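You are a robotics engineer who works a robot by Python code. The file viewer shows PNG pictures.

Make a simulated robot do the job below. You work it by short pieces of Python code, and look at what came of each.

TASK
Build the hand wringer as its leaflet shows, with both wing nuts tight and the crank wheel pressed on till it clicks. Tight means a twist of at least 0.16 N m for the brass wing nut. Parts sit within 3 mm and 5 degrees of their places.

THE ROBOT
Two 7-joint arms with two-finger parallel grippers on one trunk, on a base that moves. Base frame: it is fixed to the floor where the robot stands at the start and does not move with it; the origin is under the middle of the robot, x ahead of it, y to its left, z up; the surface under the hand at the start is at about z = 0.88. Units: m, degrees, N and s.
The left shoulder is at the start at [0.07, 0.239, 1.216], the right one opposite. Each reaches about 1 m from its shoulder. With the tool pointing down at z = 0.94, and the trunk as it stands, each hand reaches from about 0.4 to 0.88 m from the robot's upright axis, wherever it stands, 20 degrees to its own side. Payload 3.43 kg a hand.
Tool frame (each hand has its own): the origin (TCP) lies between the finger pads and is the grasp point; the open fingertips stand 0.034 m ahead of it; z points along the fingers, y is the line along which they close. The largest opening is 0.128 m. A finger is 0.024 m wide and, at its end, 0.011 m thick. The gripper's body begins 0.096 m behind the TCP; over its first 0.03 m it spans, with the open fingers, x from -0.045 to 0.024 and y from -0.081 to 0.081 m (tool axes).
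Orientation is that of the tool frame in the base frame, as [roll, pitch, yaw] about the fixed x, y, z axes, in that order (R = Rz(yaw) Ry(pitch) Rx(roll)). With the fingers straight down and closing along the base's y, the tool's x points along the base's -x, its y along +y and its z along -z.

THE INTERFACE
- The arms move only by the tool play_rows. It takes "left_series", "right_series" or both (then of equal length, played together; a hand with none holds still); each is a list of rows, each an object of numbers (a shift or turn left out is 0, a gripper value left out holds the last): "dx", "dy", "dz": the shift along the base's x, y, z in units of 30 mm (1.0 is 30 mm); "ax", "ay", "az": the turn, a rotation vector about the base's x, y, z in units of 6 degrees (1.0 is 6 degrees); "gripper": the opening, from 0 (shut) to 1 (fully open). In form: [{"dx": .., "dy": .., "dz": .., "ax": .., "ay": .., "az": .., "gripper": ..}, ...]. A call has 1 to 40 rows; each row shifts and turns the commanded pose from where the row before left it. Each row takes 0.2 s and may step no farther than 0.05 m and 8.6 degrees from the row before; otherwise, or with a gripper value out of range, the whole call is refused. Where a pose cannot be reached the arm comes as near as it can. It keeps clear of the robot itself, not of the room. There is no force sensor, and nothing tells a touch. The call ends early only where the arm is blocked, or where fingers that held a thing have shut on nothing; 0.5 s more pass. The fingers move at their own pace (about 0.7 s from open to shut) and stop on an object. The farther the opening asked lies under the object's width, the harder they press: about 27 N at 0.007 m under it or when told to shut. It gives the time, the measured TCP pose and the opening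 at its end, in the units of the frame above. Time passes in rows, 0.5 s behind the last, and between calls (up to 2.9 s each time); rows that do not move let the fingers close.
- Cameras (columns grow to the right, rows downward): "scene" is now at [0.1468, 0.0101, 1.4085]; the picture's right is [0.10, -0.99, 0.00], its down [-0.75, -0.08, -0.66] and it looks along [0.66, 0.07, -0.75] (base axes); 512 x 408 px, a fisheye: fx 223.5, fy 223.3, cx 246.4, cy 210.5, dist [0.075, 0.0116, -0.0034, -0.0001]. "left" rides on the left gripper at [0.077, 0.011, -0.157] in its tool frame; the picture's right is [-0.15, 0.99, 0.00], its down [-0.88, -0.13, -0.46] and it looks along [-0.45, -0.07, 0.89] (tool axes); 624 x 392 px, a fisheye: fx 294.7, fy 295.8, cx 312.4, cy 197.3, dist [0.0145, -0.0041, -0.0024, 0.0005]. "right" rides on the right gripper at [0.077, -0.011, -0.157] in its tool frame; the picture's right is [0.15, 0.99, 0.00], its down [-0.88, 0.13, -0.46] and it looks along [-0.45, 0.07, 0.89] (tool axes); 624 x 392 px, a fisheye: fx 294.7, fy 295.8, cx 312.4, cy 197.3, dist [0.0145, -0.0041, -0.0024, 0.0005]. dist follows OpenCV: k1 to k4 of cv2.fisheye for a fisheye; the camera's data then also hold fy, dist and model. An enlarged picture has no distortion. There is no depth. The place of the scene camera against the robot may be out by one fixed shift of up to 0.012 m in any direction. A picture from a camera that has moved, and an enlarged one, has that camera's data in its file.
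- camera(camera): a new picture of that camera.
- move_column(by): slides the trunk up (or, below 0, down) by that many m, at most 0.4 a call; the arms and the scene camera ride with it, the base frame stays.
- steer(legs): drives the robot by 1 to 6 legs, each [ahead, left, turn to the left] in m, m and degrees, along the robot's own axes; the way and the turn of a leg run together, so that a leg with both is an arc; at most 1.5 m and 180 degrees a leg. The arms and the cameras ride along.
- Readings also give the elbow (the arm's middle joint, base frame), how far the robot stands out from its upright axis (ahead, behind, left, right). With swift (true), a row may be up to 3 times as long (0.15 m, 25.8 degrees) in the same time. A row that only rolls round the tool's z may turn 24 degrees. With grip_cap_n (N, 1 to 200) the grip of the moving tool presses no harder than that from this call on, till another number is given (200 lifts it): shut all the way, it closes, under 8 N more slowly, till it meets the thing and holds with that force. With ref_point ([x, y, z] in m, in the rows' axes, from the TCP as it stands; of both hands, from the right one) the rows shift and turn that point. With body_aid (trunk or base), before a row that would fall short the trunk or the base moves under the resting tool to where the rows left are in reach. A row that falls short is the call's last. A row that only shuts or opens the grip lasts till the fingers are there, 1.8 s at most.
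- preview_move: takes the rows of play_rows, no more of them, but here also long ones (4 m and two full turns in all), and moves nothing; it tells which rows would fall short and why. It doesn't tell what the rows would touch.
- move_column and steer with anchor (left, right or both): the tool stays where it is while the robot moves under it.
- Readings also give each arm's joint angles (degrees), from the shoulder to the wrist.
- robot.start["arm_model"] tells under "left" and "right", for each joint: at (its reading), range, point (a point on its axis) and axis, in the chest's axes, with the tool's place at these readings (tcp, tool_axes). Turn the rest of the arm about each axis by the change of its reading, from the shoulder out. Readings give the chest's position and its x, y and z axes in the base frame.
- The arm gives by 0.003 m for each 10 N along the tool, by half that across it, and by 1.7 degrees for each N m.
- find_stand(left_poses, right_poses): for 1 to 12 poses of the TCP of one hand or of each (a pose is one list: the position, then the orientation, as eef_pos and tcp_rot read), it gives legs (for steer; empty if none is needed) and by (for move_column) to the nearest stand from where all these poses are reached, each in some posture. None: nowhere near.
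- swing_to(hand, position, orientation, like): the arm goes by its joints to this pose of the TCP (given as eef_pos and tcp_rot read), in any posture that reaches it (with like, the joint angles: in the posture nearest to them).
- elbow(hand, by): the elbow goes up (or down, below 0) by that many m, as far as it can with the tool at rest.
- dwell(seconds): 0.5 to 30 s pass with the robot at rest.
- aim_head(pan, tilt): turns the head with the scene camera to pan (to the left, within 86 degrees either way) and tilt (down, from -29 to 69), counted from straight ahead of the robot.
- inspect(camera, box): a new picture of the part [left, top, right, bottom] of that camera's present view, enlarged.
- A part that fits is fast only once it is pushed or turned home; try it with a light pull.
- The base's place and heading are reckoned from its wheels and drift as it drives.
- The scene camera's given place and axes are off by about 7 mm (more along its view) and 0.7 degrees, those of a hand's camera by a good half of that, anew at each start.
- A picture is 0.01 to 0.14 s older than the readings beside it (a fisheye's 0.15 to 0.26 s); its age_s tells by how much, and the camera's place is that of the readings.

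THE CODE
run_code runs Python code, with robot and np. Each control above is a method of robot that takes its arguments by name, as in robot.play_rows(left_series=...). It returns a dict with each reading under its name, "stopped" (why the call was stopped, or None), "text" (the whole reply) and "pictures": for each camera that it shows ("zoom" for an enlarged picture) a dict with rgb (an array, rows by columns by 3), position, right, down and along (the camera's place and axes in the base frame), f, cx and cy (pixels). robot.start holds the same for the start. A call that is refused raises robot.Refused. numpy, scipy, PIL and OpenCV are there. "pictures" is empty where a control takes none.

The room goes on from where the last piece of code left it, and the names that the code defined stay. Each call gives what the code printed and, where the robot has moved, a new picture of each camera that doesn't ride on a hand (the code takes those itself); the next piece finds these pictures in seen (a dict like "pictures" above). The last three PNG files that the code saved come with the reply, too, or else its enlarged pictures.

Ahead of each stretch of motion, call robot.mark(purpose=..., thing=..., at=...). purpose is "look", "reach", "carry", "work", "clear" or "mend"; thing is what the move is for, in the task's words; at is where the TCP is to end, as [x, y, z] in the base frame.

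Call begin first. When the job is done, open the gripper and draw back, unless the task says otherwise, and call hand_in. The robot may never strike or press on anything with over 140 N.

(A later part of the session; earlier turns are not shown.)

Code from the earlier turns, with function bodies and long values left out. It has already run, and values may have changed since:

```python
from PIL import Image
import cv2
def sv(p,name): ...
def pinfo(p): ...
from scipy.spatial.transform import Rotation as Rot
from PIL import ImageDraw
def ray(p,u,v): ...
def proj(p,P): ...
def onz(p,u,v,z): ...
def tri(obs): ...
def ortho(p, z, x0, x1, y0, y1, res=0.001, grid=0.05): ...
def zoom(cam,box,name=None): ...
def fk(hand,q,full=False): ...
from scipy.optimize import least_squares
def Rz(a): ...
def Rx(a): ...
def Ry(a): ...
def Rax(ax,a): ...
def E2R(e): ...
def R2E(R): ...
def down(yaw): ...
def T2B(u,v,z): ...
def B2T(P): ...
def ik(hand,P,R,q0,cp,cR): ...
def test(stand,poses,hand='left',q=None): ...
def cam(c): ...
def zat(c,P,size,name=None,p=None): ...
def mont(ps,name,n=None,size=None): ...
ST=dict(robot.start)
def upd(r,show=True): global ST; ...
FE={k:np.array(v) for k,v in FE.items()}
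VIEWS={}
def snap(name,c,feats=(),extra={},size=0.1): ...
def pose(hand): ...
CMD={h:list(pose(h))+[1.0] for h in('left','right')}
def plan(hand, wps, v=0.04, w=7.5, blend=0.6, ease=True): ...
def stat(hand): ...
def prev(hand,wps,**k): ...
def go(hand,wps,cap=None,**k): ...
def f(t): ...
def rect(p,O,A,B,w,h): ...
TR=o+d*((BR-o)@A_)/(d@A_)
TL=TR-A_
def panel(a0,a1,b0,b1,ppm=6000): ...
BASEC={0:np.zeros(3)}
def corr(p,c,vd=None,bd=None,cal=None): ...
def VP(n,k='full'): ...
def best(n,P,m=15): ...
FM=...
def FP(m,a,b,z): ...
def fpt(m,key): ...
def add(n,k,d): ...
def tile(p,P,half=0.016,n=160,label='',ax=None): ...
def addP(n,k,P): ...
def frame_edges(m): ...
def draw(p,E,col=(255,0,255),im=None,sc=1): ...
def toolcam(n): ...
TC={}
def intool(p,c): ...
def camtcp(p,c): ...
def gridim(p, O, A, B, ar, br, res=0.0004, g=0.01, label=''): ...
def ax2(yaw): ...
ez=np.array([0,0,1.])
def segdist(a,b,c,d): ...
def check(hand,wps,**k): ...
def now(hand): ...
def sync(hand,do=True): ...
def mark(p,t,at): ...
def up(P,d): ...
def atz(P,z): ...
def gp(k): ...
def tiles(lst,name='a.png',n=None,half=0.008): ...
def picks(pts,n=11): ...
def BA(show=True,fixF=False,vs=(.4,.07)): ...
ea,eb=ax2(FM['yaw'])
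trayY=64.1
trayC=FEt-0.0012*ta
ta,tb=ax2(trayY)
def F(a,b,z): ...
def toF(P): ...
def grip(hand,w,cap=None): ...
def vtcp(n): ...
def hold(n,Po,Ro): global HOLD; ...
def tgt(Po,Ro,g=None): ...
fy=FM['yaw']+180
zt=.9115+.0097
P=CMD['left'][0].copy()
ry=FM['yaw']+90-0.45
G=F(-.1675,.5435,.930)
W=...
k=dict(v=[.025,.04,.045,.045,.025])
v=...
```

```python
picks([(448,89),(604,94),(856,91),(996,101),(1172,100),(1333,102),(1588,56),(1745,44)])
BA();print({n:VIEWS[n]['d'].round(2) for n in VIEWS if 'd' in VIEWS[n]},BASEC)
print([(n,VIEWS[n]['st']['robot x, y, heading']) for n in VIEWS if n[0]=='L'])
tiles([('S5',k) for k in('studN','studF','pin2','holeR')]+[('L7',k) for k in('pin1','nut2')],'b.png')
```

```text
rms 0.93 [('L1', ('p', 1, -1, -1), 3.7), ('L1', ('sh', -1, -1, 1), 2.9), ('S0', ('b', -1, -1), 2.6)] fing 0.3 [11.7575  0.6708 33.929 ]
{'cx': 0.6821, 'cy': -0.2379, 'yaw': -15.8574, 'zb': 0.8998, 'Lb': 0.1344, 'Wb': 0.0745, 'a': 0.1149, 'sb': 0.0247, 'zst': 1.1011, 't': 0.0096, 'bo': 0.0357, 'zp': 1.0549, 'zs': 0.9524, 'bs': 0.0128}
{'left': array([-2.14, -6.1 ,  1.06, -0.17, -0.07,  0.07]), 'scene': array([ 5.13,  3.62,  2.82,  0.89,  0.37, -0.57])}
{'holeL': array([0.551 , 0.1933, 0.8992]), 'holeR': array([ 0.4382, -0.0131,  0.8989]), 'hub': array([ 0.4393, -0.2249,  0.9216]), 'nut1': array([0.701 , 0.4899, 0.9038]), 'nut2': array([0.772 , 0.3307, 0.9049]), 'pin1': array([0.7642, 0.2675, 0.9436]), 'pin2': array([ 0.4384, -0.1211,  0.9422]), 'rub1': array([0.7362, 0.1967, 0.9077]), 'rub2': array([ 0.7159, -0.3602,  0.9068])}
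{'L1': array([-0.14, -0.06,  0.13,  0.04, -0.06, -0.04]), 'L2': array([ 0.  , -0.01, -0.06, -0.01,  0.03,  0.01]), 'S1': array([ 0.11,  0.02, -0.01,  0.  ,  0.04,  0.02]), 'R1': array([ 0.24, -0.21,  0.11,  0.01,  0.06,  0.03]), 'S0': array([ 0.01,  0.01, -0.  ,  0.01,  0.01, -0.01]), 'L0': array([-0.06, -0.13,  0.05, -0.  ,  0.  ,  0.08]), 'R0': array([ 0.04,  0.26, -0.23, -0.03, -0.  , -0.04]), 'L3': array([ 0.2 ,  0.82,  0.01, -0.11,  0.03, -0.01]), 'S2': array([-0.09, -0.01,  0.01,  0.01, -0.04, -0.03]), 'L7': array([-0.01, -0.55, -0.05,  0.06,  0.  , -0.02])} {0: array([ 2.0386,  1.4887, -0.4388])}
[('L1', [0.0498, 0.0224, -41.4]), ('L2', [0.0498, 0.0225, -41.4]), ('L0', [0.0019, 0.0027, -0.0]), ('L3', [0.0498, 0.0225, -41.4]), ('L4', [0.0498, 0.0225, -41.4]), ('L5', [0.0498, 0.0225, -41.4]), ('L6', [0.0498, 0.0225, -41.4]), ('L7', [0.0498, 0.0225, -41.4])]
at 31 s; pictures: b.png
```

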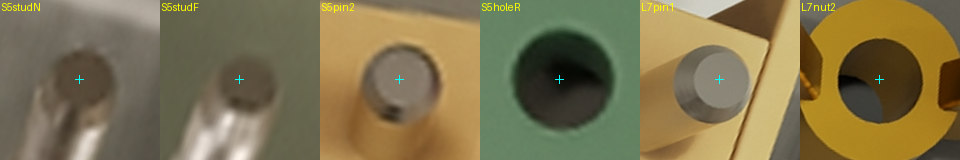

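```python
from scipy.ndimage import map_coordinates
def edgepts(zs,lines,S,thr=3):
    # returns for each sample: (index, camera origin, plane normal, weight)
    X=np.concatenate(lines); T=np.concatenate([np.gradient(l,axis=0) for l in lines]); T/=np.linalg.norm(T,axis=1)[:,None]+1e-12
    done=np.zeros(len(X),bool); out=[]
    for z in zs:
        H,W=z['rgb'].shape[:2]; uv=proj(z,X); dz=(X-z['position'])@z['along']
        ok=~done&(dz>0.02)&(uv[:,0]>10)&(uv[:,0]<W-10)&(uv[:,1]>10)&(uv[:,1]<H-10)
        if not ok.any(): continue
        done|=ok; I=np.where(ok)[0]; im=cv2.GaussianBlur(np.sqrt(z['rgb'].astype(np.float32))*16,(0,0),1.0)
        d=X[I]-z['position']; N3=np.cross(d,T[I]); N3/=np.linalg.norm(N3,axis=1)[:,None]
        st=np.median(dz[I])/z['f']*0.5; m=max(int(S/st),4); s=np.arange(-m,m+1)*st; prof=0
        for o in(-4,-2,0,2,4):
            q=proj(z,X[I][:,None]+N3[:,None]*s[None,:,None]+T[I][:,None]*o*st)
            prof=prof+np.stack([map_coordinates(im[...,c],[q[...,1],q[...,0]],order=1,mode='nearest') for c in range(3)],-1)/5
        g=np.linalg.norm(np.gradient(prof,axis=1),axis=2)*2; gw=g*np.exp(-0.5*(s/S/0.8)**2)
        for i,gi,gwi,n3 in zip(I,g,gw,N3):
            j=gwi.argmax()
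            while 0<j<2*m and max(gi[j-1],gi[j+1])>gi[j]: j+=1 if gi[j+1]>gi[j-1] else -1
            if 0<j<2*m and gi[j]>thr:
                off=s[j]+st*0.5*(gi[j-1]-gi[j+1])/(gi[j-1]-2*gi[j]+gi[j+1]-1e-9); E=X[i]+n3*off
                nn=np.cross(E-z['position'],T[i]); out.append((i,E,nn/np.linalg.norm(nn)))
    return np.array([o[0] for o in out],int),np.array([o[1] for o in out]).reshape(-1,3),np.array([o[2] for o in out]).reshape(-1,3)
def zsof(n,keys=None): return sorted([VP(n,k) for k in (keys or VIEWS[n]['z'])],key=lambda z:-z['f'])
def efit(model,x0,sig,views,Ss=(.002,.001,.0006,.0004),show=True,thr=3):
    x0=np.array(x0,float);sig=np.array(sig,float);x=x0.copy(); Z={n:zsof(n) for n in views}; fr=sig>0
    for S in Ss:
        M={n:edgepts(Z[n],model(x,Z[n][0]['position']),S,thr) for n in views}
        def f(y):
            xx=x0.copy();xx[fr]=x0[fr]+y*sig[fr]; r=[]
            for n in views:
                I,E,N=M[n]; X=np.concatenate(model(xx,Z[n][0]['position']))[I]; r.append(((X-E)*N).sum(1)*1000)
            r=np.concatenate(r); c=S*250; return np.r_[np.sign(r)*c*np.sqrt(np.log1p((r/c)**2))/0.3,y],r
        s=least_squares(lambda y:f(y)[0],(x-x0)[fr]/sig[fr]+1e-3,diff_step=None,max_nfev=25); x[fr]=x0[fr]+s.x*sig[fr]
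    r=f(s.x)[1]; sd=np.zeros(len(x)); sd[fr]=np.sqrt(np.diag(np.linalg.inv(s.jac.T@s.jac)))*sig[fr]
    if show: print('fit',x.round(2),'sd',sd.round(2),'n',len(r),'inl',(abs(r)<.15).mean().round(2))
    return x
def perp(ax):
    ax=np.array(ax,float);ax/=np.linalg.norm(ax); u=np.cross(ax,[0,0,1.] if abs(ax[2])<.9 else [1,0,0.]);u/=np.linalg.norm(u);return ax,u,np.cross(ax,u)
def facing(C,ax,o):
    d=o-C; d=d-ax*(d@ax); D=np.linalg.norm(d); u=d/D; return u,np.cross(ax,u),D
def sil(C,ax,r,s0,s1,o,n=12):
    u,w,D=facing(C,ax,o); c=min(r/D,.999); sn=np.sqrt(1-c*c)
    return [C+r*(c*u+k*sn*w)+np.linspace(s0,s1,n)[:,None]*ax for k in(1,-1)]
def arc(C,ax,r,s,o,a0=-80,a1=80,n=18):
    u,w,D=facing(C,ax,o); t=np.radians(np.linspace(a0,a1,n))[:,None]; return [C+ax*s+r*(np.cos(t)*u+np.sin(t)*w)]
def dots(p,lines,col=(255,0,255),im=None):
    im=im or Image.fromarray(p['rgb']); d=ImageDraw.Draw(im)
    for u,v_ in proj(p,np.concatenate(lines)): d.rectangle([round(u-.5),round(v_-.5),round(u+.5),round(v_+.5)],fill=col)
    return im
mont([gridim(VP('L7','e2'),F(-.166,.5435,.916),eb,ea,(.135,.085),(.03,-.03),res=.0001,g=.005),gridim(VP('L0','shaft'),F(-.168,.5435,.916),eb,ea,(-.09,-.165),(.03,-.03),res=.0001,g=.005)],'a.png')
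```

```text
at 31 s; pictures: a.png
```

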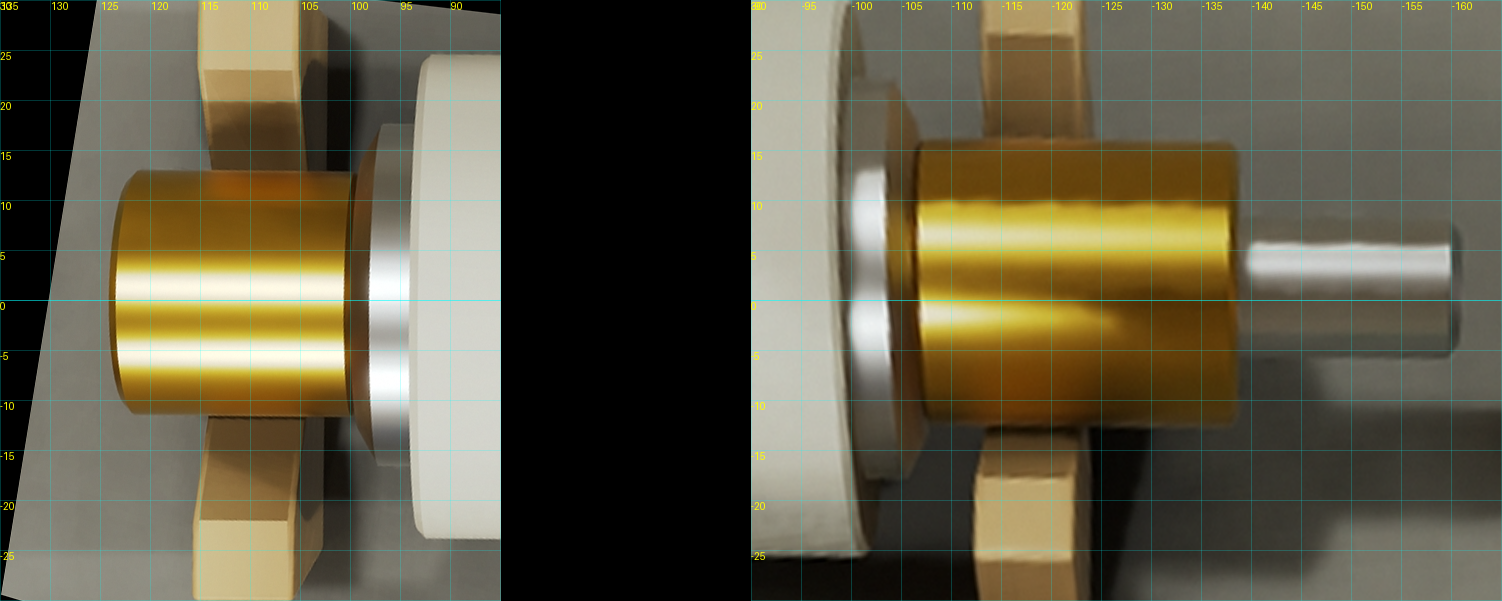

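```python
def rollerpose(x):
    return np.array(x[:3])/1000,Rz(x[3])@Ry(x[4])
def m_roller(x,o,far=-.09):
    C,R=rollerpose(x);ax=R[:,0];rb,rj=x[5]/1000,x[6]/1000
    return sil(C,ax,rb,far,.093,o,30)+sil(C,ax,rj,.105,.123,o,10)+sil(C,ax,rj,-.134,-.122,o,6)+arc(C,ax,rb-.0004,.0957,o)+arc(C,ax,rb-.0003,-.0956,o,-70,70)
c0=F(-.1665,.5402,.916)*1000
xr=efit(m_roller,[*c0,ry,0,24,12],[3,3,2,1,.05,.3,.3],['L7'],Ss=(.003,.0015,.0008,.0005)); print(toF(xr[:3]/1000))
mont([dots(VP('L7',k),m_roller(xr,VP('L7')['position'])) for k in('e1','e2')],'a.png',size=500)
ea,eb=ax2(FM['yaw'])
mont([gridim(best(n,F(-.13,0,.987)),F(0,0,.9875),eb,ea,(.04,-.04),(-.115,-.145),res=.0002,g=.005,label=n) for n in('L1','R0','S1','R1')],'b.png')
```

```text
fit [669.82 327.31 920.06  73.58   0.    23.55  11.96] sd [0.04 0.07 0.19 0.03 0.05 0.06 0.07] n 127 inl 0.87
[-0.1662  0.5403  0.9201]
at 31 s; pictures: a.png, b.png
```

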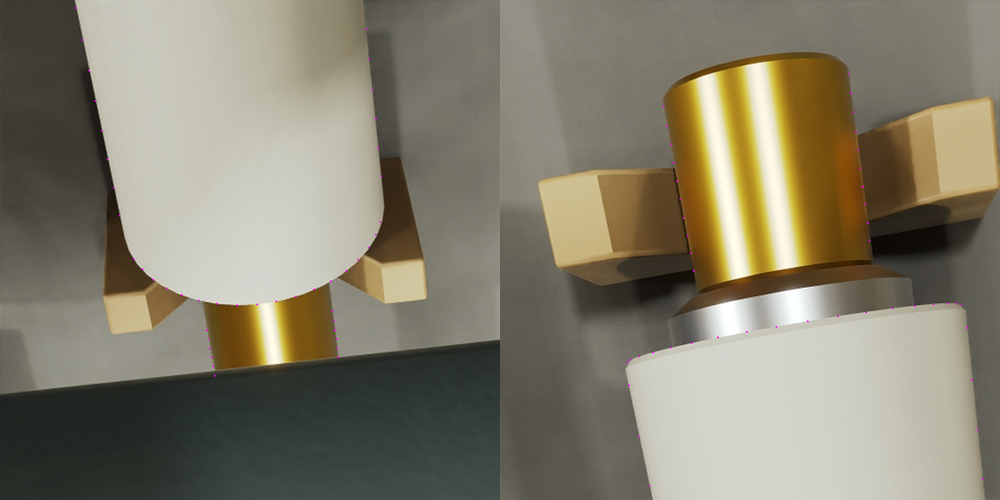

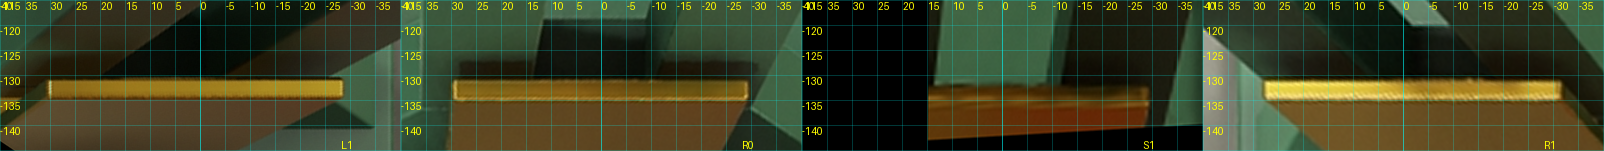

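```python
def m_roller(x,o,far=-.09):
    C,R=rollerpose(x);ax=R[:,0];rb,rj,h=x[5]/1000,x[6]/1000,x[7]/1000
    return sil(C,ax,rb,far,.093,o,30)+sil(C,ax,rj,.108,.123,o,10)+sil(C,ax,rj,-.134,-.122,o,6)+arc(C,ax,rb-.0003,h-.0003,o,-70,70)+arc(C,ax,rb-.0003,-h+.0003,o,-70,70)
c0=F(-.1665,.5412,.9165)*1000
for vw in(['S1'],['L0'],['R0'],['S0'],['L7']):
    x=efit(m_roller,[*c0,73.6,0,24,12.1,97],[3,3,0,1,0,.5,.3,2],vw,Ss=(.003,.002,.0012,.0008)); print(vw,toF(x[:3]/1000))
x=efit(m_roller,[*c0,73.6,0,24,12.1,97],[3,3,3,1,0,.5,.3,2],['S1','L0','R0','S0'],Ss=(.003,.002,.0012,.0008));print(toF(x[:3]/1000))
def m_frame(x,o,z0=.958,near=True,far=True):
    # x: da,db,dz(mm),dyaw, a,t,bo,bs, tilt about a, tilt about b
    O=F(x[0]/1000,x[1]/1000,1.05+x[2]/1000); R=Rz(FM['yaw']+x[3])@Rx(x[8])@Ry(x[9]); a,t,bo,bs=np.array(x[4:8])/1000; c=toF(o); L=[]
    P=lambda a,b,z:O+R@np.array([a,b,z-1.05]); zp=FM['zp']
    for s in([-1] if near else [])+([1] if far else []):
        for q in(1,-1):
            for k in(1,-1):
                aa=s*a+k*t; fa=k*(c[0]-s*.115-k*.01)>0
                for b,b0,nb in((q*bo,q*.036,q),(q*bs,q*.013,-q)):
                    if fa or nb*(c[1]-b0)>0: L.append(np.linspace(P(aa,b,max(z0,.995) if s<0 else z0),P(aa,b,zp-.007),12))
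                L.append(np.linspace(P(aa,q*(bs+.004),zp),P(aa,q*(bo-.001),zp),6))
            L.append(np.linspace(P(s*a-t+.001,q*bo,zp),P(s*a+t-.001,q*bo,zp),6))
    return L
for vw in(['L1'],['S1'],['L2'],['L1','S1','L2','R1','S0','R0']):
    x=efit(m_frame,[0,0,0,0,115,9.7,35.7,12.8,0,0],[1,1,.01 if len(vw)==1 else 1,.3,.5,.5,.5,.5,0,0],vw,Ss=(.0015,.001,.0007))
```

```text
fit [670.03 327.15 916.5   73.6    0.    23.97  12.09  98.39] sd [0.06 0.08 0.   0.04 0.   0.05 0.1  0.08] n 115 inl 0.75
['S1'] [-0.166   0.5402  0.9165]
fit [670.27 326.79 916.5   73.55   0.    24.07  12.11  97.89] sd [0.05 0.07 0.   0.03 0.   0.04 0.07 0.08] n 125 inl 0.81
['L0'] [-0.1657  0.54    0.9165]
fit [670.37 327.22 916.5   73.61   0.    24.08  12.2   98.64] sd [0.05 0.11 0.   0.03 0.   0.04 0.09 0.1 ] n 108 inl 0.91
['R0'] [-0.1657  0.5404  0.9165]
fit [670.54 327.42 916.5   73.61   0.    24.04  12.25  98.35] sd [0.06 0.09 0.   0.04 0.   0.04 0.1  0.09] n 111 inl 0.93
['S0'] [-0.1656  0.5406  0.9165]
fit [669.26 325.99 916.5   73.59   0.    23.93  12.15  97.62] sd [0.04 0.07 0.   0.02 0.   0.04 0.06 0.08] n 127 inl 0.87
['L7'] [-0.1664  0.5389  0.9165]
fit [670.32 327.2  916.58  73.6    0.    24.05  12.19  98.39] sd [0.06 0.07 0.08 0.02 0.   0.02 0.05 0.06] n 457 inl 0.67
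[-0.1657  0.5404  0.9166]
fit [  0.19  -0.22   0.     0.09 115.11   9.81  35.85  13.03   0.     0.  ] sd [0.07 0.05 0.01 0.02 0.06 0.05 0.05 0.07 0.   0.  ] n 211 inl 0.7
fit [  0.28   0.13   0.     0.06 114.73   9.97  35.78  12.91   0.     0.  ] sd [0.09 0.03 0.01 0.02 0.08 0.08 0.04 0.04 0.   0.  ] n 189 inl 0.82
fit [ -0.11  -0.25   0.     0.   114.88   9.87  35.79  13.12   0.     0.  ] sd [0.06 0.11 0.01 0.05 0.05 0.04 0.09 0.1  0.   0.  ] n 194 inl 0.74
fit [  0.03  -0.03   0.24   0.08 114.86   9.81  35.86  12.97   0.     0.  ] sd [0.02 0.02 0.05 0.01 0.02 0.03 0.03 0.03 0.   0.  ] n 928 inl 0.45
at 31 s; pictures: none, as the robot has not moved
```

```python
FM.update(yaw=FM['yaw']+.07,t=.0099,bs=.013,bo=.0359); ea,eb=ax2(FM['yaw']); fy=FM['yaw']+180
CMD['left'][0]=CMD['left'][0]+np.array([-.5,-1.4,.2])/1000
G=np.array([.6693,.3255,.930]); ry=73.6
mark('reach','white roller',G); go('left',[(G,down(ry))],v=.018); sync('left',False); grip('left',.036)
v=snap('L8','left',[],{'e1':(F(-.168,.445,.93),.07),'e2':(F(-.166,.635,.93),.06),'mid':(F(-.167,.54,.914),.18)})
x=efit(m_roller,[669.3,325.8,916,73.6,0,24,12.15,97.7],[2,2,1,1,.3,0,0,0],['L8'],Ss=(.003,.002,.001,.0005))
mont([dots(VP('L8',k),m_roller(x,VP('L8')['position'])) for k in('e1','e2','mid')],'a.png',size=400)
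hold('L8',*rollerpose(x))
```

```text
left t 32.6 P [0.6676 0.3261 0.9304] err mm [-1.7  0.6  0.4] rot err [-0.29  0.09 -0.2 ] w 0.0709 q [78.2, 106.8, -110.4, 115.5, 78.7, -59.8, -54.2] elb z 1.3411 chest [0.0511, 0.0249, 1.3334]
true-cmd mm [-1.06  1.65 -0.57] deg [-0.32  0.24 -0.1 ]
left t 33.4 P [0.6681 0.3267 0.9294] err mm [-1.2  1.2 -0.6] rot err [-0.38  0.11 -0.2 ] w 0.0477 q [78.2, 106.8, -110.4, 115.4, 78.8, -59.8, -54.4] elb z 1.3427 chest [0.0512, 0.0248, 1.3334]
fit [669.6  328.25 914.79  73.55   0.    24.    12.15  97.7 ] sd [0.05 0.09 0.31 0.04 0.21 0.   0.   0.  ] n 89 inl 0.84
in tool [ 0.4305 -0.0363 13.5071] [179.85   0.34  -0.03]
at 33 s; pictures: scene, a.png
```

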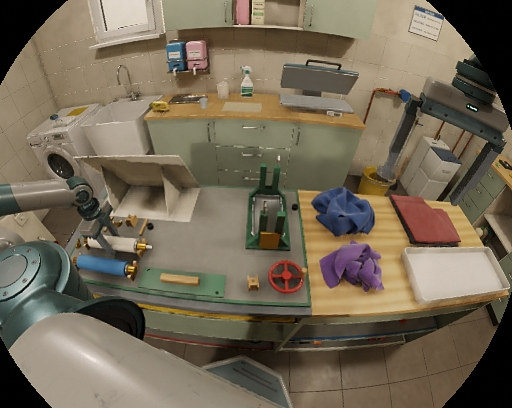

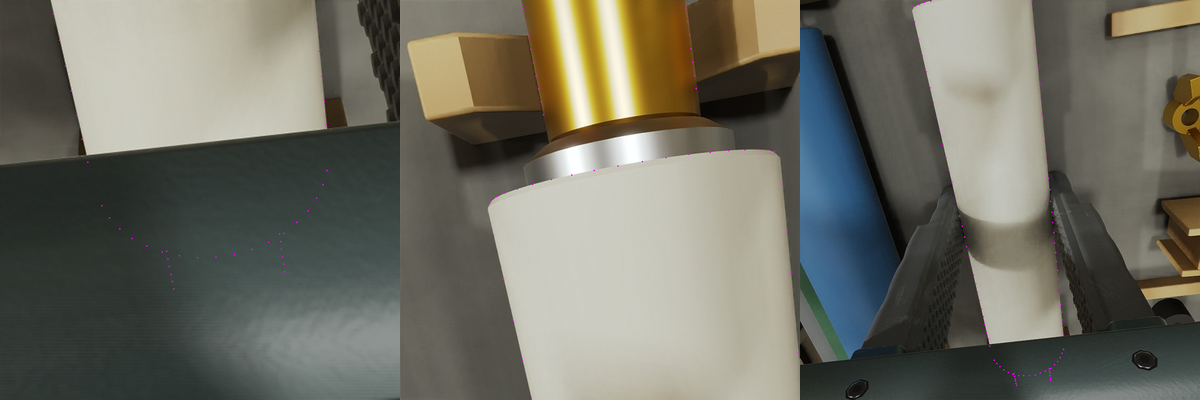

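```python
CMD['left'][0]=CMD['left'][0]+np.array([-.2,.8,-.3])/1000; CMD['left'][1]=Rot.from_rotvec(np.radians([-.15,.08,0])).as_matrix()@CMD['left'][1]
def snap(name,c,feats=(),extra={},size=0.1):
    r=robot.camera(camera=c); p=r['pictures'][c]
    if c in CMD:
        P,R=camtcp(p,c); Pc,Rc,_=CMD[c]
        if name not in VIEWS: print(name,'read-cmd mm',((P-Pc)*1000).round(1),np.degrees(Rot.from_matrix(R@Rc.T).as_rotvec()).round(2))
        A=Rc@TC[c][1]; p=dict(p); p.update(raw=(P,R),position=Pc+Rc@TC[c][0],right=A[:,0],down=A[:,1],along=A[:,2])
    v=VIEWS.setdefault(name,{'cam':c,'full':p,'z':{},'st':dict(ST)})
    H,W=p['rgb'].shape[:2]; q=VP(name)
    todo={k:(FE[k],size) for k in feats}; todo.update(extra)
    for k,(P,s) in todo.items():
        uv=proj(q,P)
        if -5<uv[0]<W+5 and -15<uv[1]<H-5: v['z'][k]=zat(c,P,s,p=q)
        else: print('not in view',k)
    return v
HOLD=(np.array([.0004,0,.0135]),Rx(180))
C0=CMD['left'][0]
W=[(up(C0,.07),),tgt(F(-.15,.3,1.11),Rz(ry+30)),tgt(F(-.03,.1,1.138),Rz(fy-5)),tgt(F(0,0,1.138),Rz(fy)),tgt(F(0,0,1.079),Rz(fy))]
k=dict(v=[.025,.045,.04,.035,.018],blend=.5)
check('left',W,**k)
mark('carry','white roller',tgt(F(0,0,.9645),Rz(fy))[0]); go('left',W,**k)
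def rollerlook(n,zc):
    v=snap('L'+n,'left',[],{'near':(F(-.113,0,1.058),.085),'end':(F(-.1,0,zc+.015),.06),'mid':(F(0,0,zc),.16)})
    vs=snap('S'+n,'scene',[],{'near':(F(-.113,0,1.05),.13),'far':(F(.113,0,1.05),.13)})
    mont([v['full'],v['z']['near'],vs['z']['near'],vs['z']['far']],'a.png',size=480)
rollerlook('9',1.079)
```

```text
model: ikerr 0.0 card 0.166 studs 0.227 q [ 89.  37. -89.  92.  89. -90.  80.] elbow [0.683 0.1   1.327] qmin [  79.   37. -109.   92.   79.  -95.  -56.] qmax [ 93. 109. -86. 134.  94. -61.  80.]
25 rows; every row is in reach
left t 39.4 P [ 0.6831 -0.2389  1.0926] err mm [ 0.6 -0.9  0.1] rot err [ 0.32  0.01 -0.31] w 0.0477 q [89.0, 37.9, -88.9, 93.6, 89.1, -90.6, 80.8] elb z 1.3292 chest [0.0536, 0.0218, 1.3348]
L9 read-cmd mm [-0.9  0.6 -0.2] [ 0.26  0.04 -0.18]
at 39 s; pictures: scene, a.png
```

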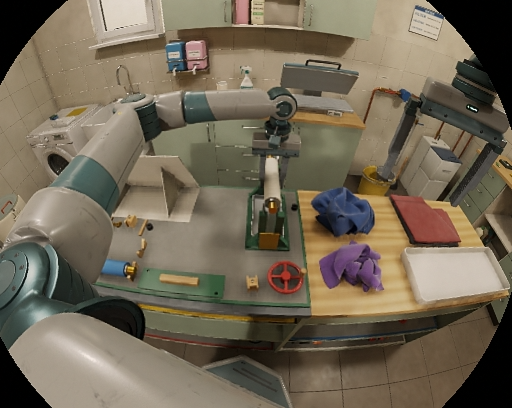

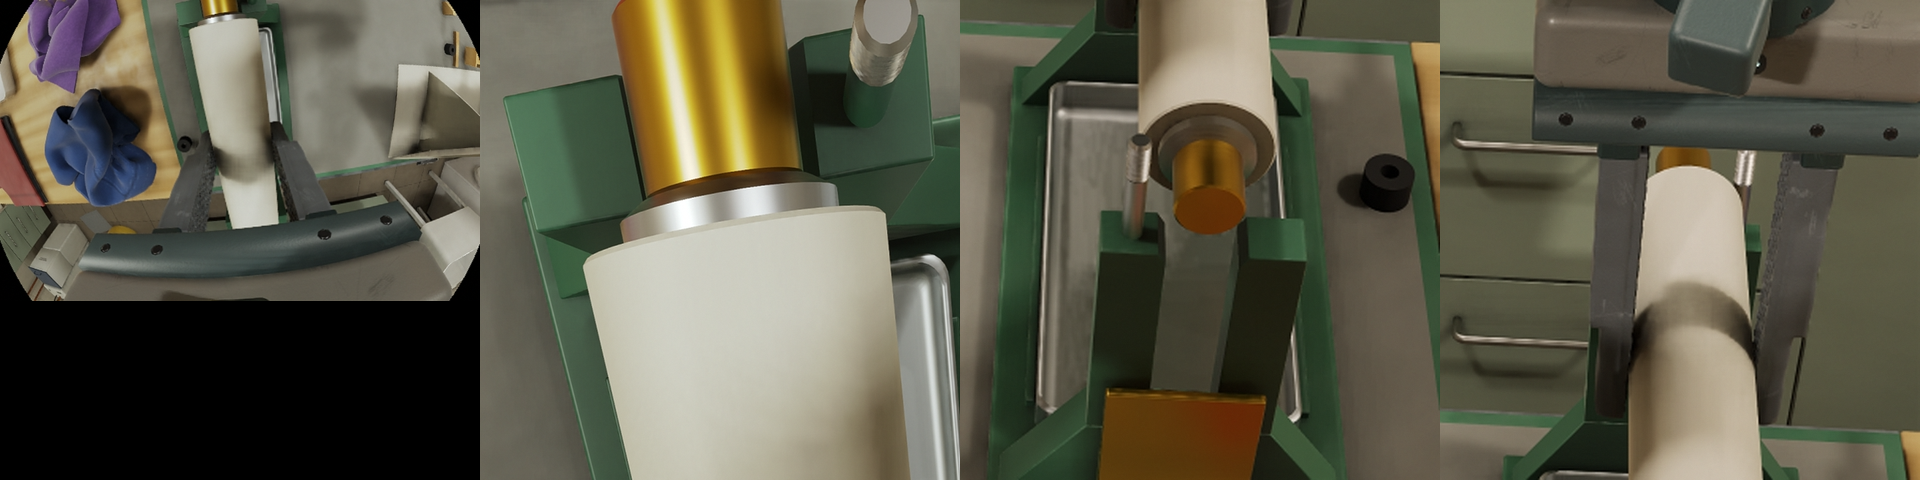

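```python
def m_top(x,o,s=-1,qs=(1,-1)):
    O=F(s*FM['a']+x[0]/1000,x[1]/1000,FM['zp']+x[2]/1000); R=Rz(FM['yaw']+x[3]); P=lambda a,b,z=0:O+R@np.array([a,b,z]); t=FM['t']-.0002; bo=FM['bo']-.0002; L=[]
    for q in qs:
        L+=[np.linspace(P(k*t,q*.019),P(k*t,q*.035),10) for k in(1,-1)]+[np.linspace(P(-.009,q*bo),P(.009,q*bo),10)]
    return L
def circ(C,r,n=24,ax=(0,0,1)):
    _,u,w=perp(ax); t=np.linspace(0,2*np.pi,n,endpoint=False)[:,None]; return np.array(C)+r*(np.cos(t)*u+np.sin(t)*w)
def m_rollerS(x,o):
    C,R=rollerpose(x);ax=R[:,0]
    return m_roller(x,o)+[circ(C+ax*x[8]/1000,.0119,30,ax)]
def rollerfit(n,zc):
    c0=F(0,0,zc)*1000
    x=efit(lambda x,o:m_roller(x,o,-.045)[:4]+m_roller(x,o)[6:7],[*c0,fy,0,24,12.15,97.7],[2,2,.5,1,.5,0,0,0],['L'+n],Ss=(.003,.002,.001,.0005)); C,R=rollerpose(x); print('L roller c',toF(C)*1000,'near',toF(C+R[:,0]*.115)*1000,'yaw',x[3]-fy)
    y=efit(m_top,[0,0,0,0],[2,2,2,1],['L'+n],Ss=(.003,.002,.001,.0005))
    xs=efit(m_rollerS,[*c0,fy,0,24,12.15,98,127.2],[2,2,1,1,.5,0,0,0,.3],['S'+n],Ss=(.003,.002,.001,.0007)); C,R=rollerpose(xs); print('S roller c',toF(C)*1000,'near',toF(C+R[:,0]*.115)*1000,'yaw',xs[3]-fy)
    ys=efit(lambda x,o:m_frame(x,o,far=False),[0,0,0,0,114.9,9.9,35.9,13,0,0],[1,1,0,0,0,0,0,0,0,0],['S'+n],Ss=(.002,.001,.0007))
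    zl=VP('L'+n,'near');zs=VP('S'+n,'near')
    mont([dots(zl,m_roller(x,zl['position'])+m_top(y,0)),dots(zs,m_rollerS(xs,zs['position'])+m_frame(ys,zs['position']))],'a.png')
rollerfit('9',1.079)
```

```text
fit [ 682.16 -237.94 1079.06  164.24   -0.27   24.     12.15   97.7 ] sd [0.1  0.05 0.28 0.05 0.27 0.   0.   0.  ] n 97 inl 0.96
L roller c [   0.0736   -0.0315 1079.059 ] near [-114.9251   -0.0917 1079.5961] yaw 0.03002860685808173
fit [-0.75 -0.39  1.64  0.22] sd [0.09 0.08 0.4  0.11] n 54 inl 0.89
fit [ 681.9  -238.62 1078.63  163.95   -0.38   24.     12.15   98.    126.95] sd [0.73 0.3  0.61 0.03 0.08 0.   0.   0.   0.22] n 116 inl 0.63
S roller c [   0.007    -0.7535 1078.6312] near [-114.9892   -0.2262 1079.4027] yaw -0.2627146257373738
fit [  0.17  -0.33   0.     0.   114.9    9.9   35.9   13.     0.     0.  ] sd [0.1  0.05 0.   0.   0.   0.   0.   0.   0.   0.  ] n 98 inl 0.68
at 39 s; pictures: a.png
```

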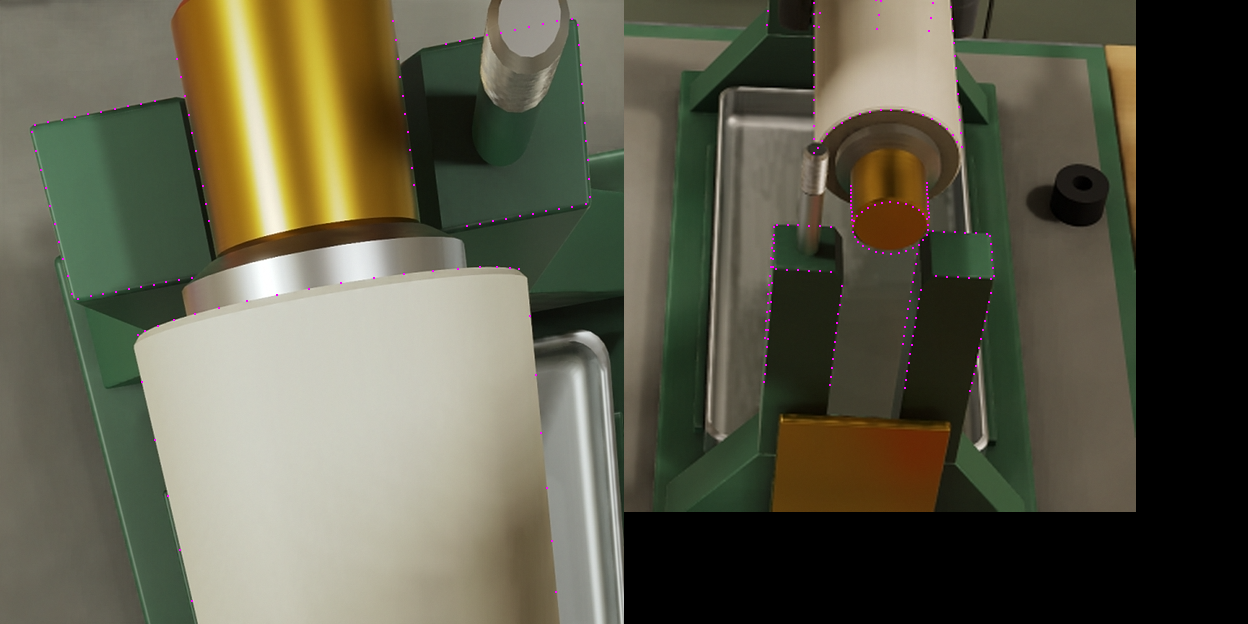

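```python
P=CMD['left'][0]-.0005*ea+.00025*eb; R=Rz(.22)@CMD['left'][1]
mark('carry','white roller',up(P,-.1145))
go('left',[(up(P,-.005),R),(up(P,-.032),)],v=.008,blend=.3)
e=(pose('left')[0]-CMD['left'][0])[2]
if e<.0035:
    go('left',[(up(P,-.10),),(up(P,-.1145),)],v=[.018,.007],blend=.4)
vs=snap('S10','scene',[],{'near':(F(-.11,0,.99),.16)}); v=snap('L10','left',[],{'near':(F(-.1,0,.98),.08)})
mont([v['full'],v['z']['near'],vs['z']['near']],'a.png',size=480)
```

```text
left t 40.9 P [ 0.6808 -0.2376  1.0611] err mm [-1.3  0.   0.6] rot err [ 0.29 -0.08 -0.33] w 0.0477 q [86.3, 37.9, -89.6, 93.7, 86.7, -88.5, 81.2] elb z 1.3099 chest [0.0535, 0.0217, 1.3348]
left t 42.9 P [ 0.6796 -0.2387  0.9799] err mm [-2.5 -1.1  1.9] rot err [ 0.04 -0.22 -0.33] w 0.0477 q [80.5, 36.9, -93.1, 91.2, 81.7, -81.5, 80.6] elb z 1.2732 chest [0.0524, 0.0216, 1.335]
L10 read-cmd mm [-1.3  0.5  1.2] [ 0.18 -0.18 -0.15]
at 43 s; pictures: scene, a.png
```

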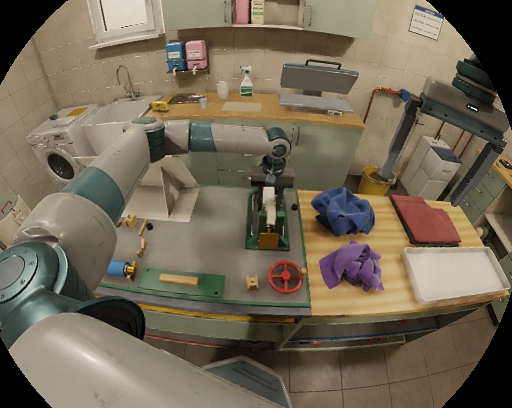

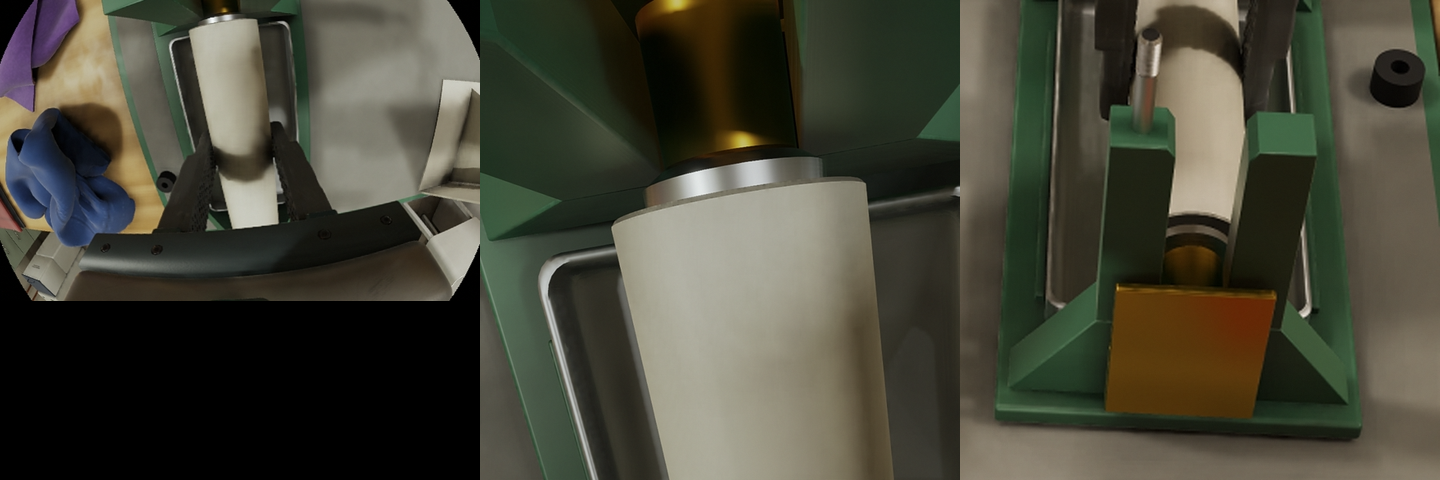

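```python
c0=F(-.2552,.5404,.9165)*1000
xb=efit(m_roller,[*c0,73.6,0,24,12.15,98],[3,3,0,1,0,0,0,0],['S1','R0','S0'],Ss=(.003,.002,.0012,.0008));print(toF(xb[:3]/1000))
P=CMD['left'][0].copy()
mark('clear','white roller',up(P,.06)); grip('left',.07)
G=atz(xb[:3]/1000,.9295); ry=xb[3]
W=[(up(P,.075),),(F(-.07,.13,1.07),down(fy-25)),(F(-.19,.33,1.05),down(ry+25)),(up(G,.09),down(ry)),(up(G,.05),)]
k=dict(v=[.03,.04,.045,.045,.025])
check('left',W,**k)
mark('reach','blue roller',G); go('left',W,**k)
Cb=xb[:3]/1000
v=snap('L11','left',['pin1','nut2'],{'e1':(Cb-.1*eb,.09),'e2':(Cb+.105*eb,.07),'mid':(Cb,.2)},size=.06)
vs=snap('S11','scene',[],{'near':(F(-.11,0,.99),.16),'far':(F(.11,0,.99),.16)})
x=efit(m_roller,xb,[3,3,2,1,0,0,0,0],['L11'],Ss=(.003,.002,.001,.0005))
mont([v['full'],vs['z']['near'],vs['z']['far']],'a.png',size=480)
tiles([('L11',k) for k in('pin1','nut2')],'b.png')
```

```text
fit [584.22 353.03 916.5   73.54   0.    24.    12.15  98.  ] sd [0.04 0.09 0.   0.03 0.   0.   0.   0.  ] n 293 inl 0.31
[-0.255   0.542   0.9165]
left t 43.6 P [ 0.6809 -0.2368  0.9789] err mm [-1.2  0.8  0.9] rot err [ 0.22  0.04 -0.33] w 0.0697 q [80.4, 36.9, -93.0, 91.0, 82.0, -81.5, 80.3] elb z 1.2732 chest [0.0524, 0.0218, 1.335]
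model: ikerr 0.0 card 0.128 studs 0.125 q [  79.  120. -108.  129.   77.  -66.  -55.] elbow [0.372 0.572 1.361] qmin [  79.   37. -108.   90.   77.  -87.  -55.] qmax [ 87. 122. -91. 140.  87. -66.  80.]
20 rows; every row is in reach
left t 48.8 P [0.5829 0.3537 0.9803] err mm [-1.3  0.7  0.8] rot err [ 0.1  -0.03 -0.14] w 0.0697 q [78.9, 120.6, -107.4, 129.6, 76.4, -65.8, -54.4] elb z 1.359 chest [0.0518, 0.0252, 1.3333]
L11 read-cmd mm [-0.4  0.4 -1.2] [ 0.05  0.07 -0.07]
fit [583.44 351.74 916.45  73.66   0.    24.    12.15  98.  ] sd [0.05 0.07 0.13 0.03 0.   0.   0.   0.  ] n 123 inl 0.83
at 49 s; pictures: scene, a.png, b.png
```

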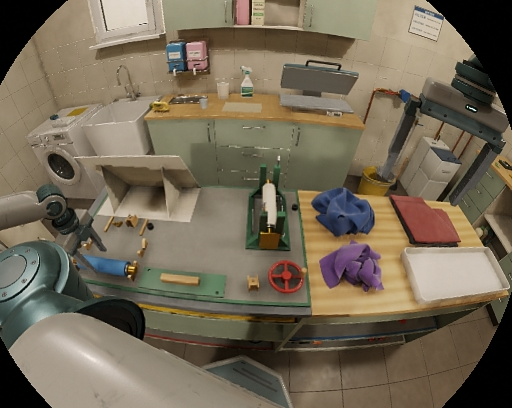

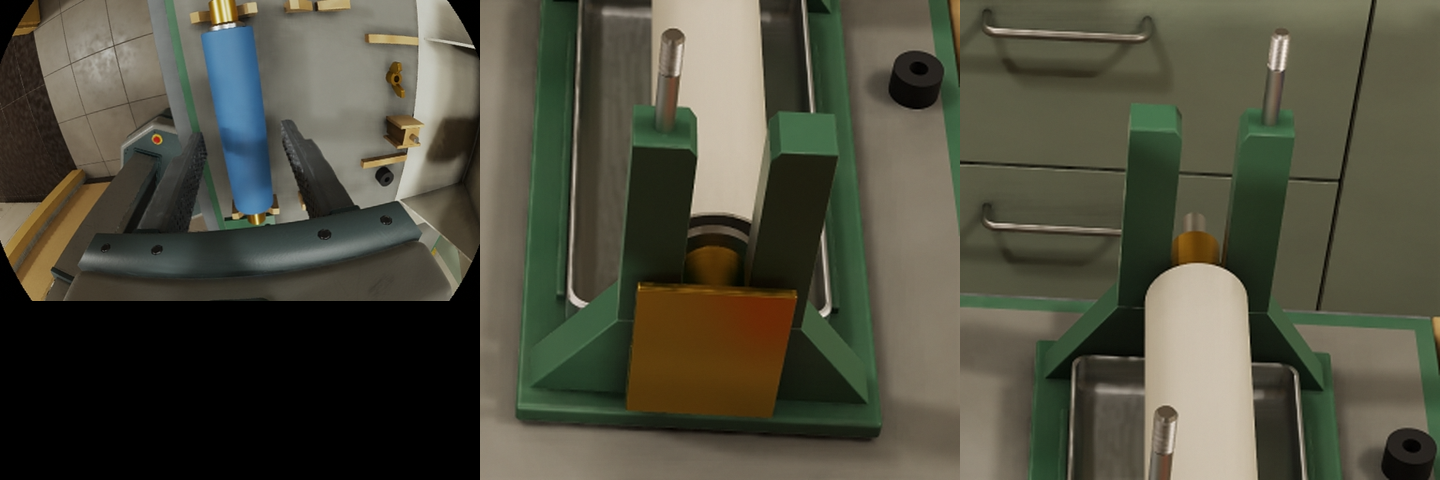

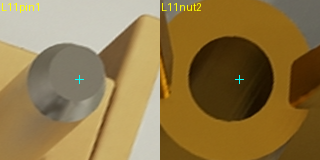

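```python
picks([(76,73),(231,78)])
c0=F(0,0,.9646)*1000
xw=efit(m_roller,[*c0,fy,0,24,12.15,98],[.3,.3,3,1,1,0,0,0],['S11'],Ss=(.003,.002,.001,.0007)); print('white',toF(xw[:3]/1000))
G=np.array([x[0]/1000,x[1]/1000,.930]); ry=x[3]
mark('reach','blue roller',G); go('left',[(G,down(ry))],v=.018); grip('left',.036)
Cb=atz(G,.9165)
v=snap('L12','left',[],{'e2':(up(Cb+.095*eb,.015),.06),'mid':(Cb,.18)})
m_rollerH=lambda x,o:m_roller(x,o,-.045)[:4]+m_roller(x,o)[6:7]
x=efit(m_rollerH,[*(Cb*1000),ry,0,24,12.15,97.7],[2,2,1,1,.3,0,0,0],['L12'],Ss=(.003,.002,.001,.0005))
hold('L12',*rollerpose(x))
assert abs(ST['left_gripper_width']-.048)<.003 and np.linalg.norm(HOLD[0]-[0,0,.0135])<.004
HOLD=(HOLD[0],Rx(180))
C0=CMD['left'][0]; RF=Rz(fy+.2)
W=[(up(C0,.07),),tgt(F(-.17,.3,1.11),Rz(ry+30)),tgt(F(-.03,.1,1.138),Rz(fy-5)),tgt(F(0,0,1.138),RF),tgt(F(-.0004,.0002,1.079),RF)]
k=dict(v=[.025,.045,.04,.035,.018],blend=.5)
check('left',W,**k)
mark('carry','blue roller',tgt(F(0,0,1.0126),Rz(fy))[0]); go('left',W,**k)
rollerlook('13',1.079); rollerfit('13',1.079)
```

```text
fit [ 681.6  -238.86  963.81  164.18    0.27   24.     12.15   98.  ] sd [0.27 0.12 0.3  0.05 0.07 0.   0.   0.  ] n 87 inl 0.71
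white [-0.0002 -0.0011  0.9638]
left t 50.2 P [0.5834 0.3493 0.9306] err mm [-0.  -2.4  0.6] rot err [ 0.12  0.07 -0.26] w 0.0697 q [79.7, 116.8, -116.3, 126.8, 70.7, -59.1, -51.2] elb z 1.3506 chest [0.052, 0.0252, 1.3334]
left t 50.7 P [0.5828 0.352  0.9303] err mm [-0.6  0.3  0.3] rot err [ 0.15  0.16 -0.06] w 0.0478 q [79.6, 116.8, -116.3, 126.6, 70.9, -59.1, -51.3] elb z 1.3501 chest [0.0517, 0.0255, 1.3347]
L12 read-cmd mm [-0.2 -0.1 -0.9] [ 0.06  0.18 -0.1 ]
fit [583.51 352.36 915.27  73.69  -0.03  24.    12.15  97.7 ] sd [0.06 0.1  0.32 0.05 0.23 0.   0.   0.  ] n 89 inl 0.82
in tool [ 0.6201 -0.1145 14.7293] [180.     0.03  -0.04]
model: ikerr 0.0 card 0.189 studs 0.229 q [ 88.  37. -89.  92.  89. -91.  80.] elbow [0.683 0.1   1.327] qmin [  79.   37. -115.   92.   72.  -96.  -53.] qmax [ 93. 120. -85. 139.  94. -60.  80.]
25 rows; every row is in reach
left t 56.8 P [ 0.682  -0.2376  1.0931] err mm [-0.4  0.  -0.6] rot err [ 0.19 -0.05 -0.41] w 0.0478 q [89.1, 38.0, -88.0, 93.7, 89.1, -91.5, 81.0] elb z 1.3222 chest [0.0543, 0.0207, 1.3292]
L13 read-cmd mm [-0.7 -0.6 -1.4] [ 0.2  -0.07 -0.27]
fit [ 681.84 -237.56 1079.04  164.45   -0.07   24.     12.15   97.7 ] sd [0.1  0.06 0.29 0.05 0.27 0.   0.   0.  ] n 94 inl 0.94
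L roller c [  -0.3396    0.2548 1079.0396] near [-115.3384   -0.2317 1079.19  ] yaw 0.24237372369751142
fit [-1.28 -0.56  2.45  0.23] sd [0.09 0.08 0.42 0.12] n 54 inl 0.87
fit [ 682.63 -238.34 1077.86  164.17    0.12   24.     12.15   98.    126.88] sd [0.76 0.31 0.62 0.03 0.08 0.   0.   0.   0.22] n 115 inl 0.63
S roller c [   0.6403   -0.28   1077.8602] near [-114.3594   -0.1897 1077.6285] yaw -0.04499798399686483
fit [  0.21  -0.35   0.     0.   114.9    9.9   35.9   13.     0.     0.  ] sd [0.09 0.05 0.   0.   0.   0.   0.   0.   0.   0.  ] n 102 inl 0.68
at 57 s; pictures: scene, a.png
```

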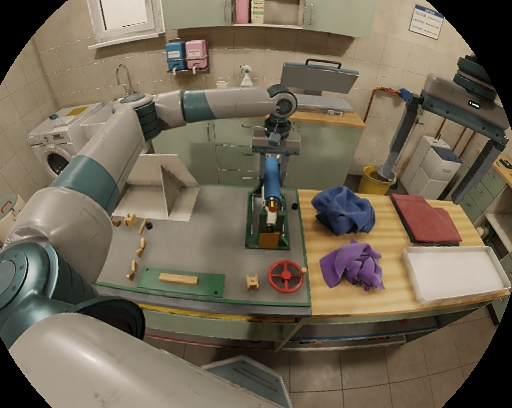

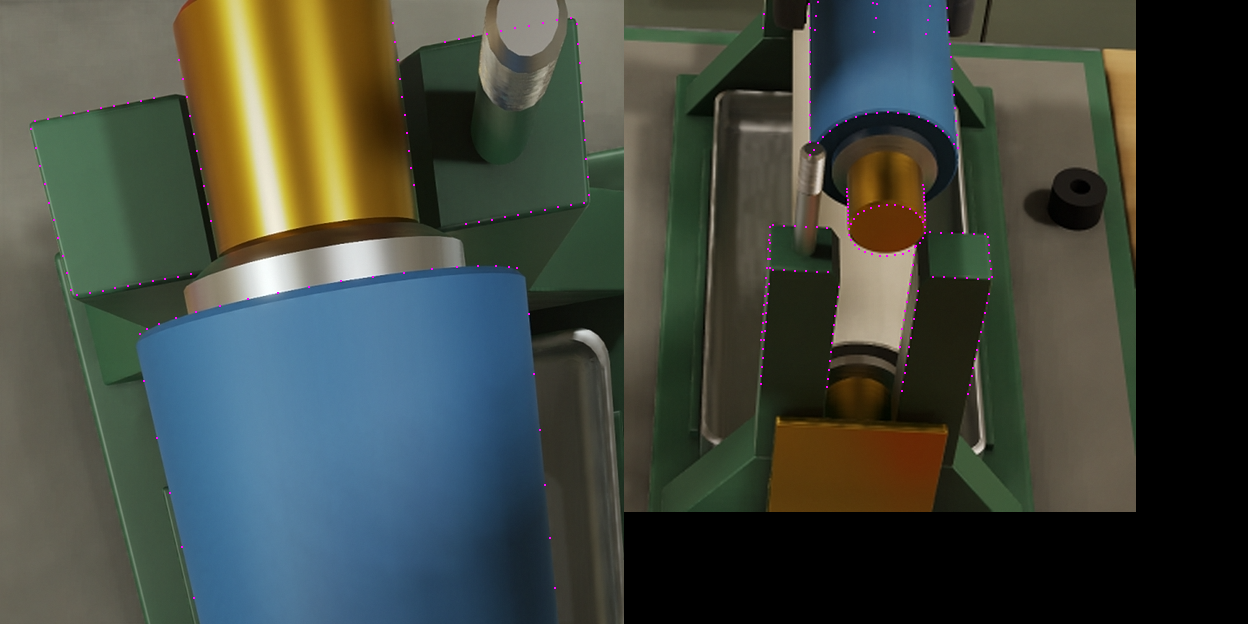

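```python
P=CMD['left'][0]-.0006*ea-.0002*eb
mark('carry','blue roller',up(P,-.065))
go('left',[(up(P,-.005),),(up(P,-.028),),(up(P,-.056),),(up(P,-.065),)],v=[.008,.008,.014,.006],blend=.3)
vs=snap('S14','scene',[],{'near':(F(-.11,0,1.02),.14),'cardR':(TL,.1),'cardL':(TR,.1),'wrist':(up(CMD['left'][0],.16),.26)})
z=VP('L1'); crop=Image.fromarray(z['rgb'][150:210,432:492]).resize((480,480),Image.BICUBIC)
mont([vs['z']['near'],vs['z']['cardR'],vs['z']['cardL'],crop],'a.png')
mont([gridim(best(n,FE[k]),atz(FE[k],.930),eb,ea,(.03,-.03),(.03,-.03),res=.00015,g=.005,label=n+k) for n,k in(('L7','pin1'),('L0','pin1'),('R0','pin2'),('L0','pin2'))],'b.png')
q=VP('S14','wrist'); d=atz(CMD['left'][0],0)-atz(q['position'],0); d/=np.linalg.norm(d)
gridim(q,CMD['left'][0],np.cross(d,ez),ez,(-.12,.12),(.3,.05),res=.0005,g=.02).save('c.png')
```

```text
left t 59.0 P [ 0.6808 -0.2383  1.0289] err mm [-1.  -0.6  0.2] rot err [ 0.22  0.04 -0.41] w 0.0478 q [83.5, 37.7, -89.3, 93.1, 84.5, -87.1, 80.9] elb z 1.2885 chest [0.0542, 0.0208, 1.3292]
at 59 s; pictures: scene, b.png, c.png
```

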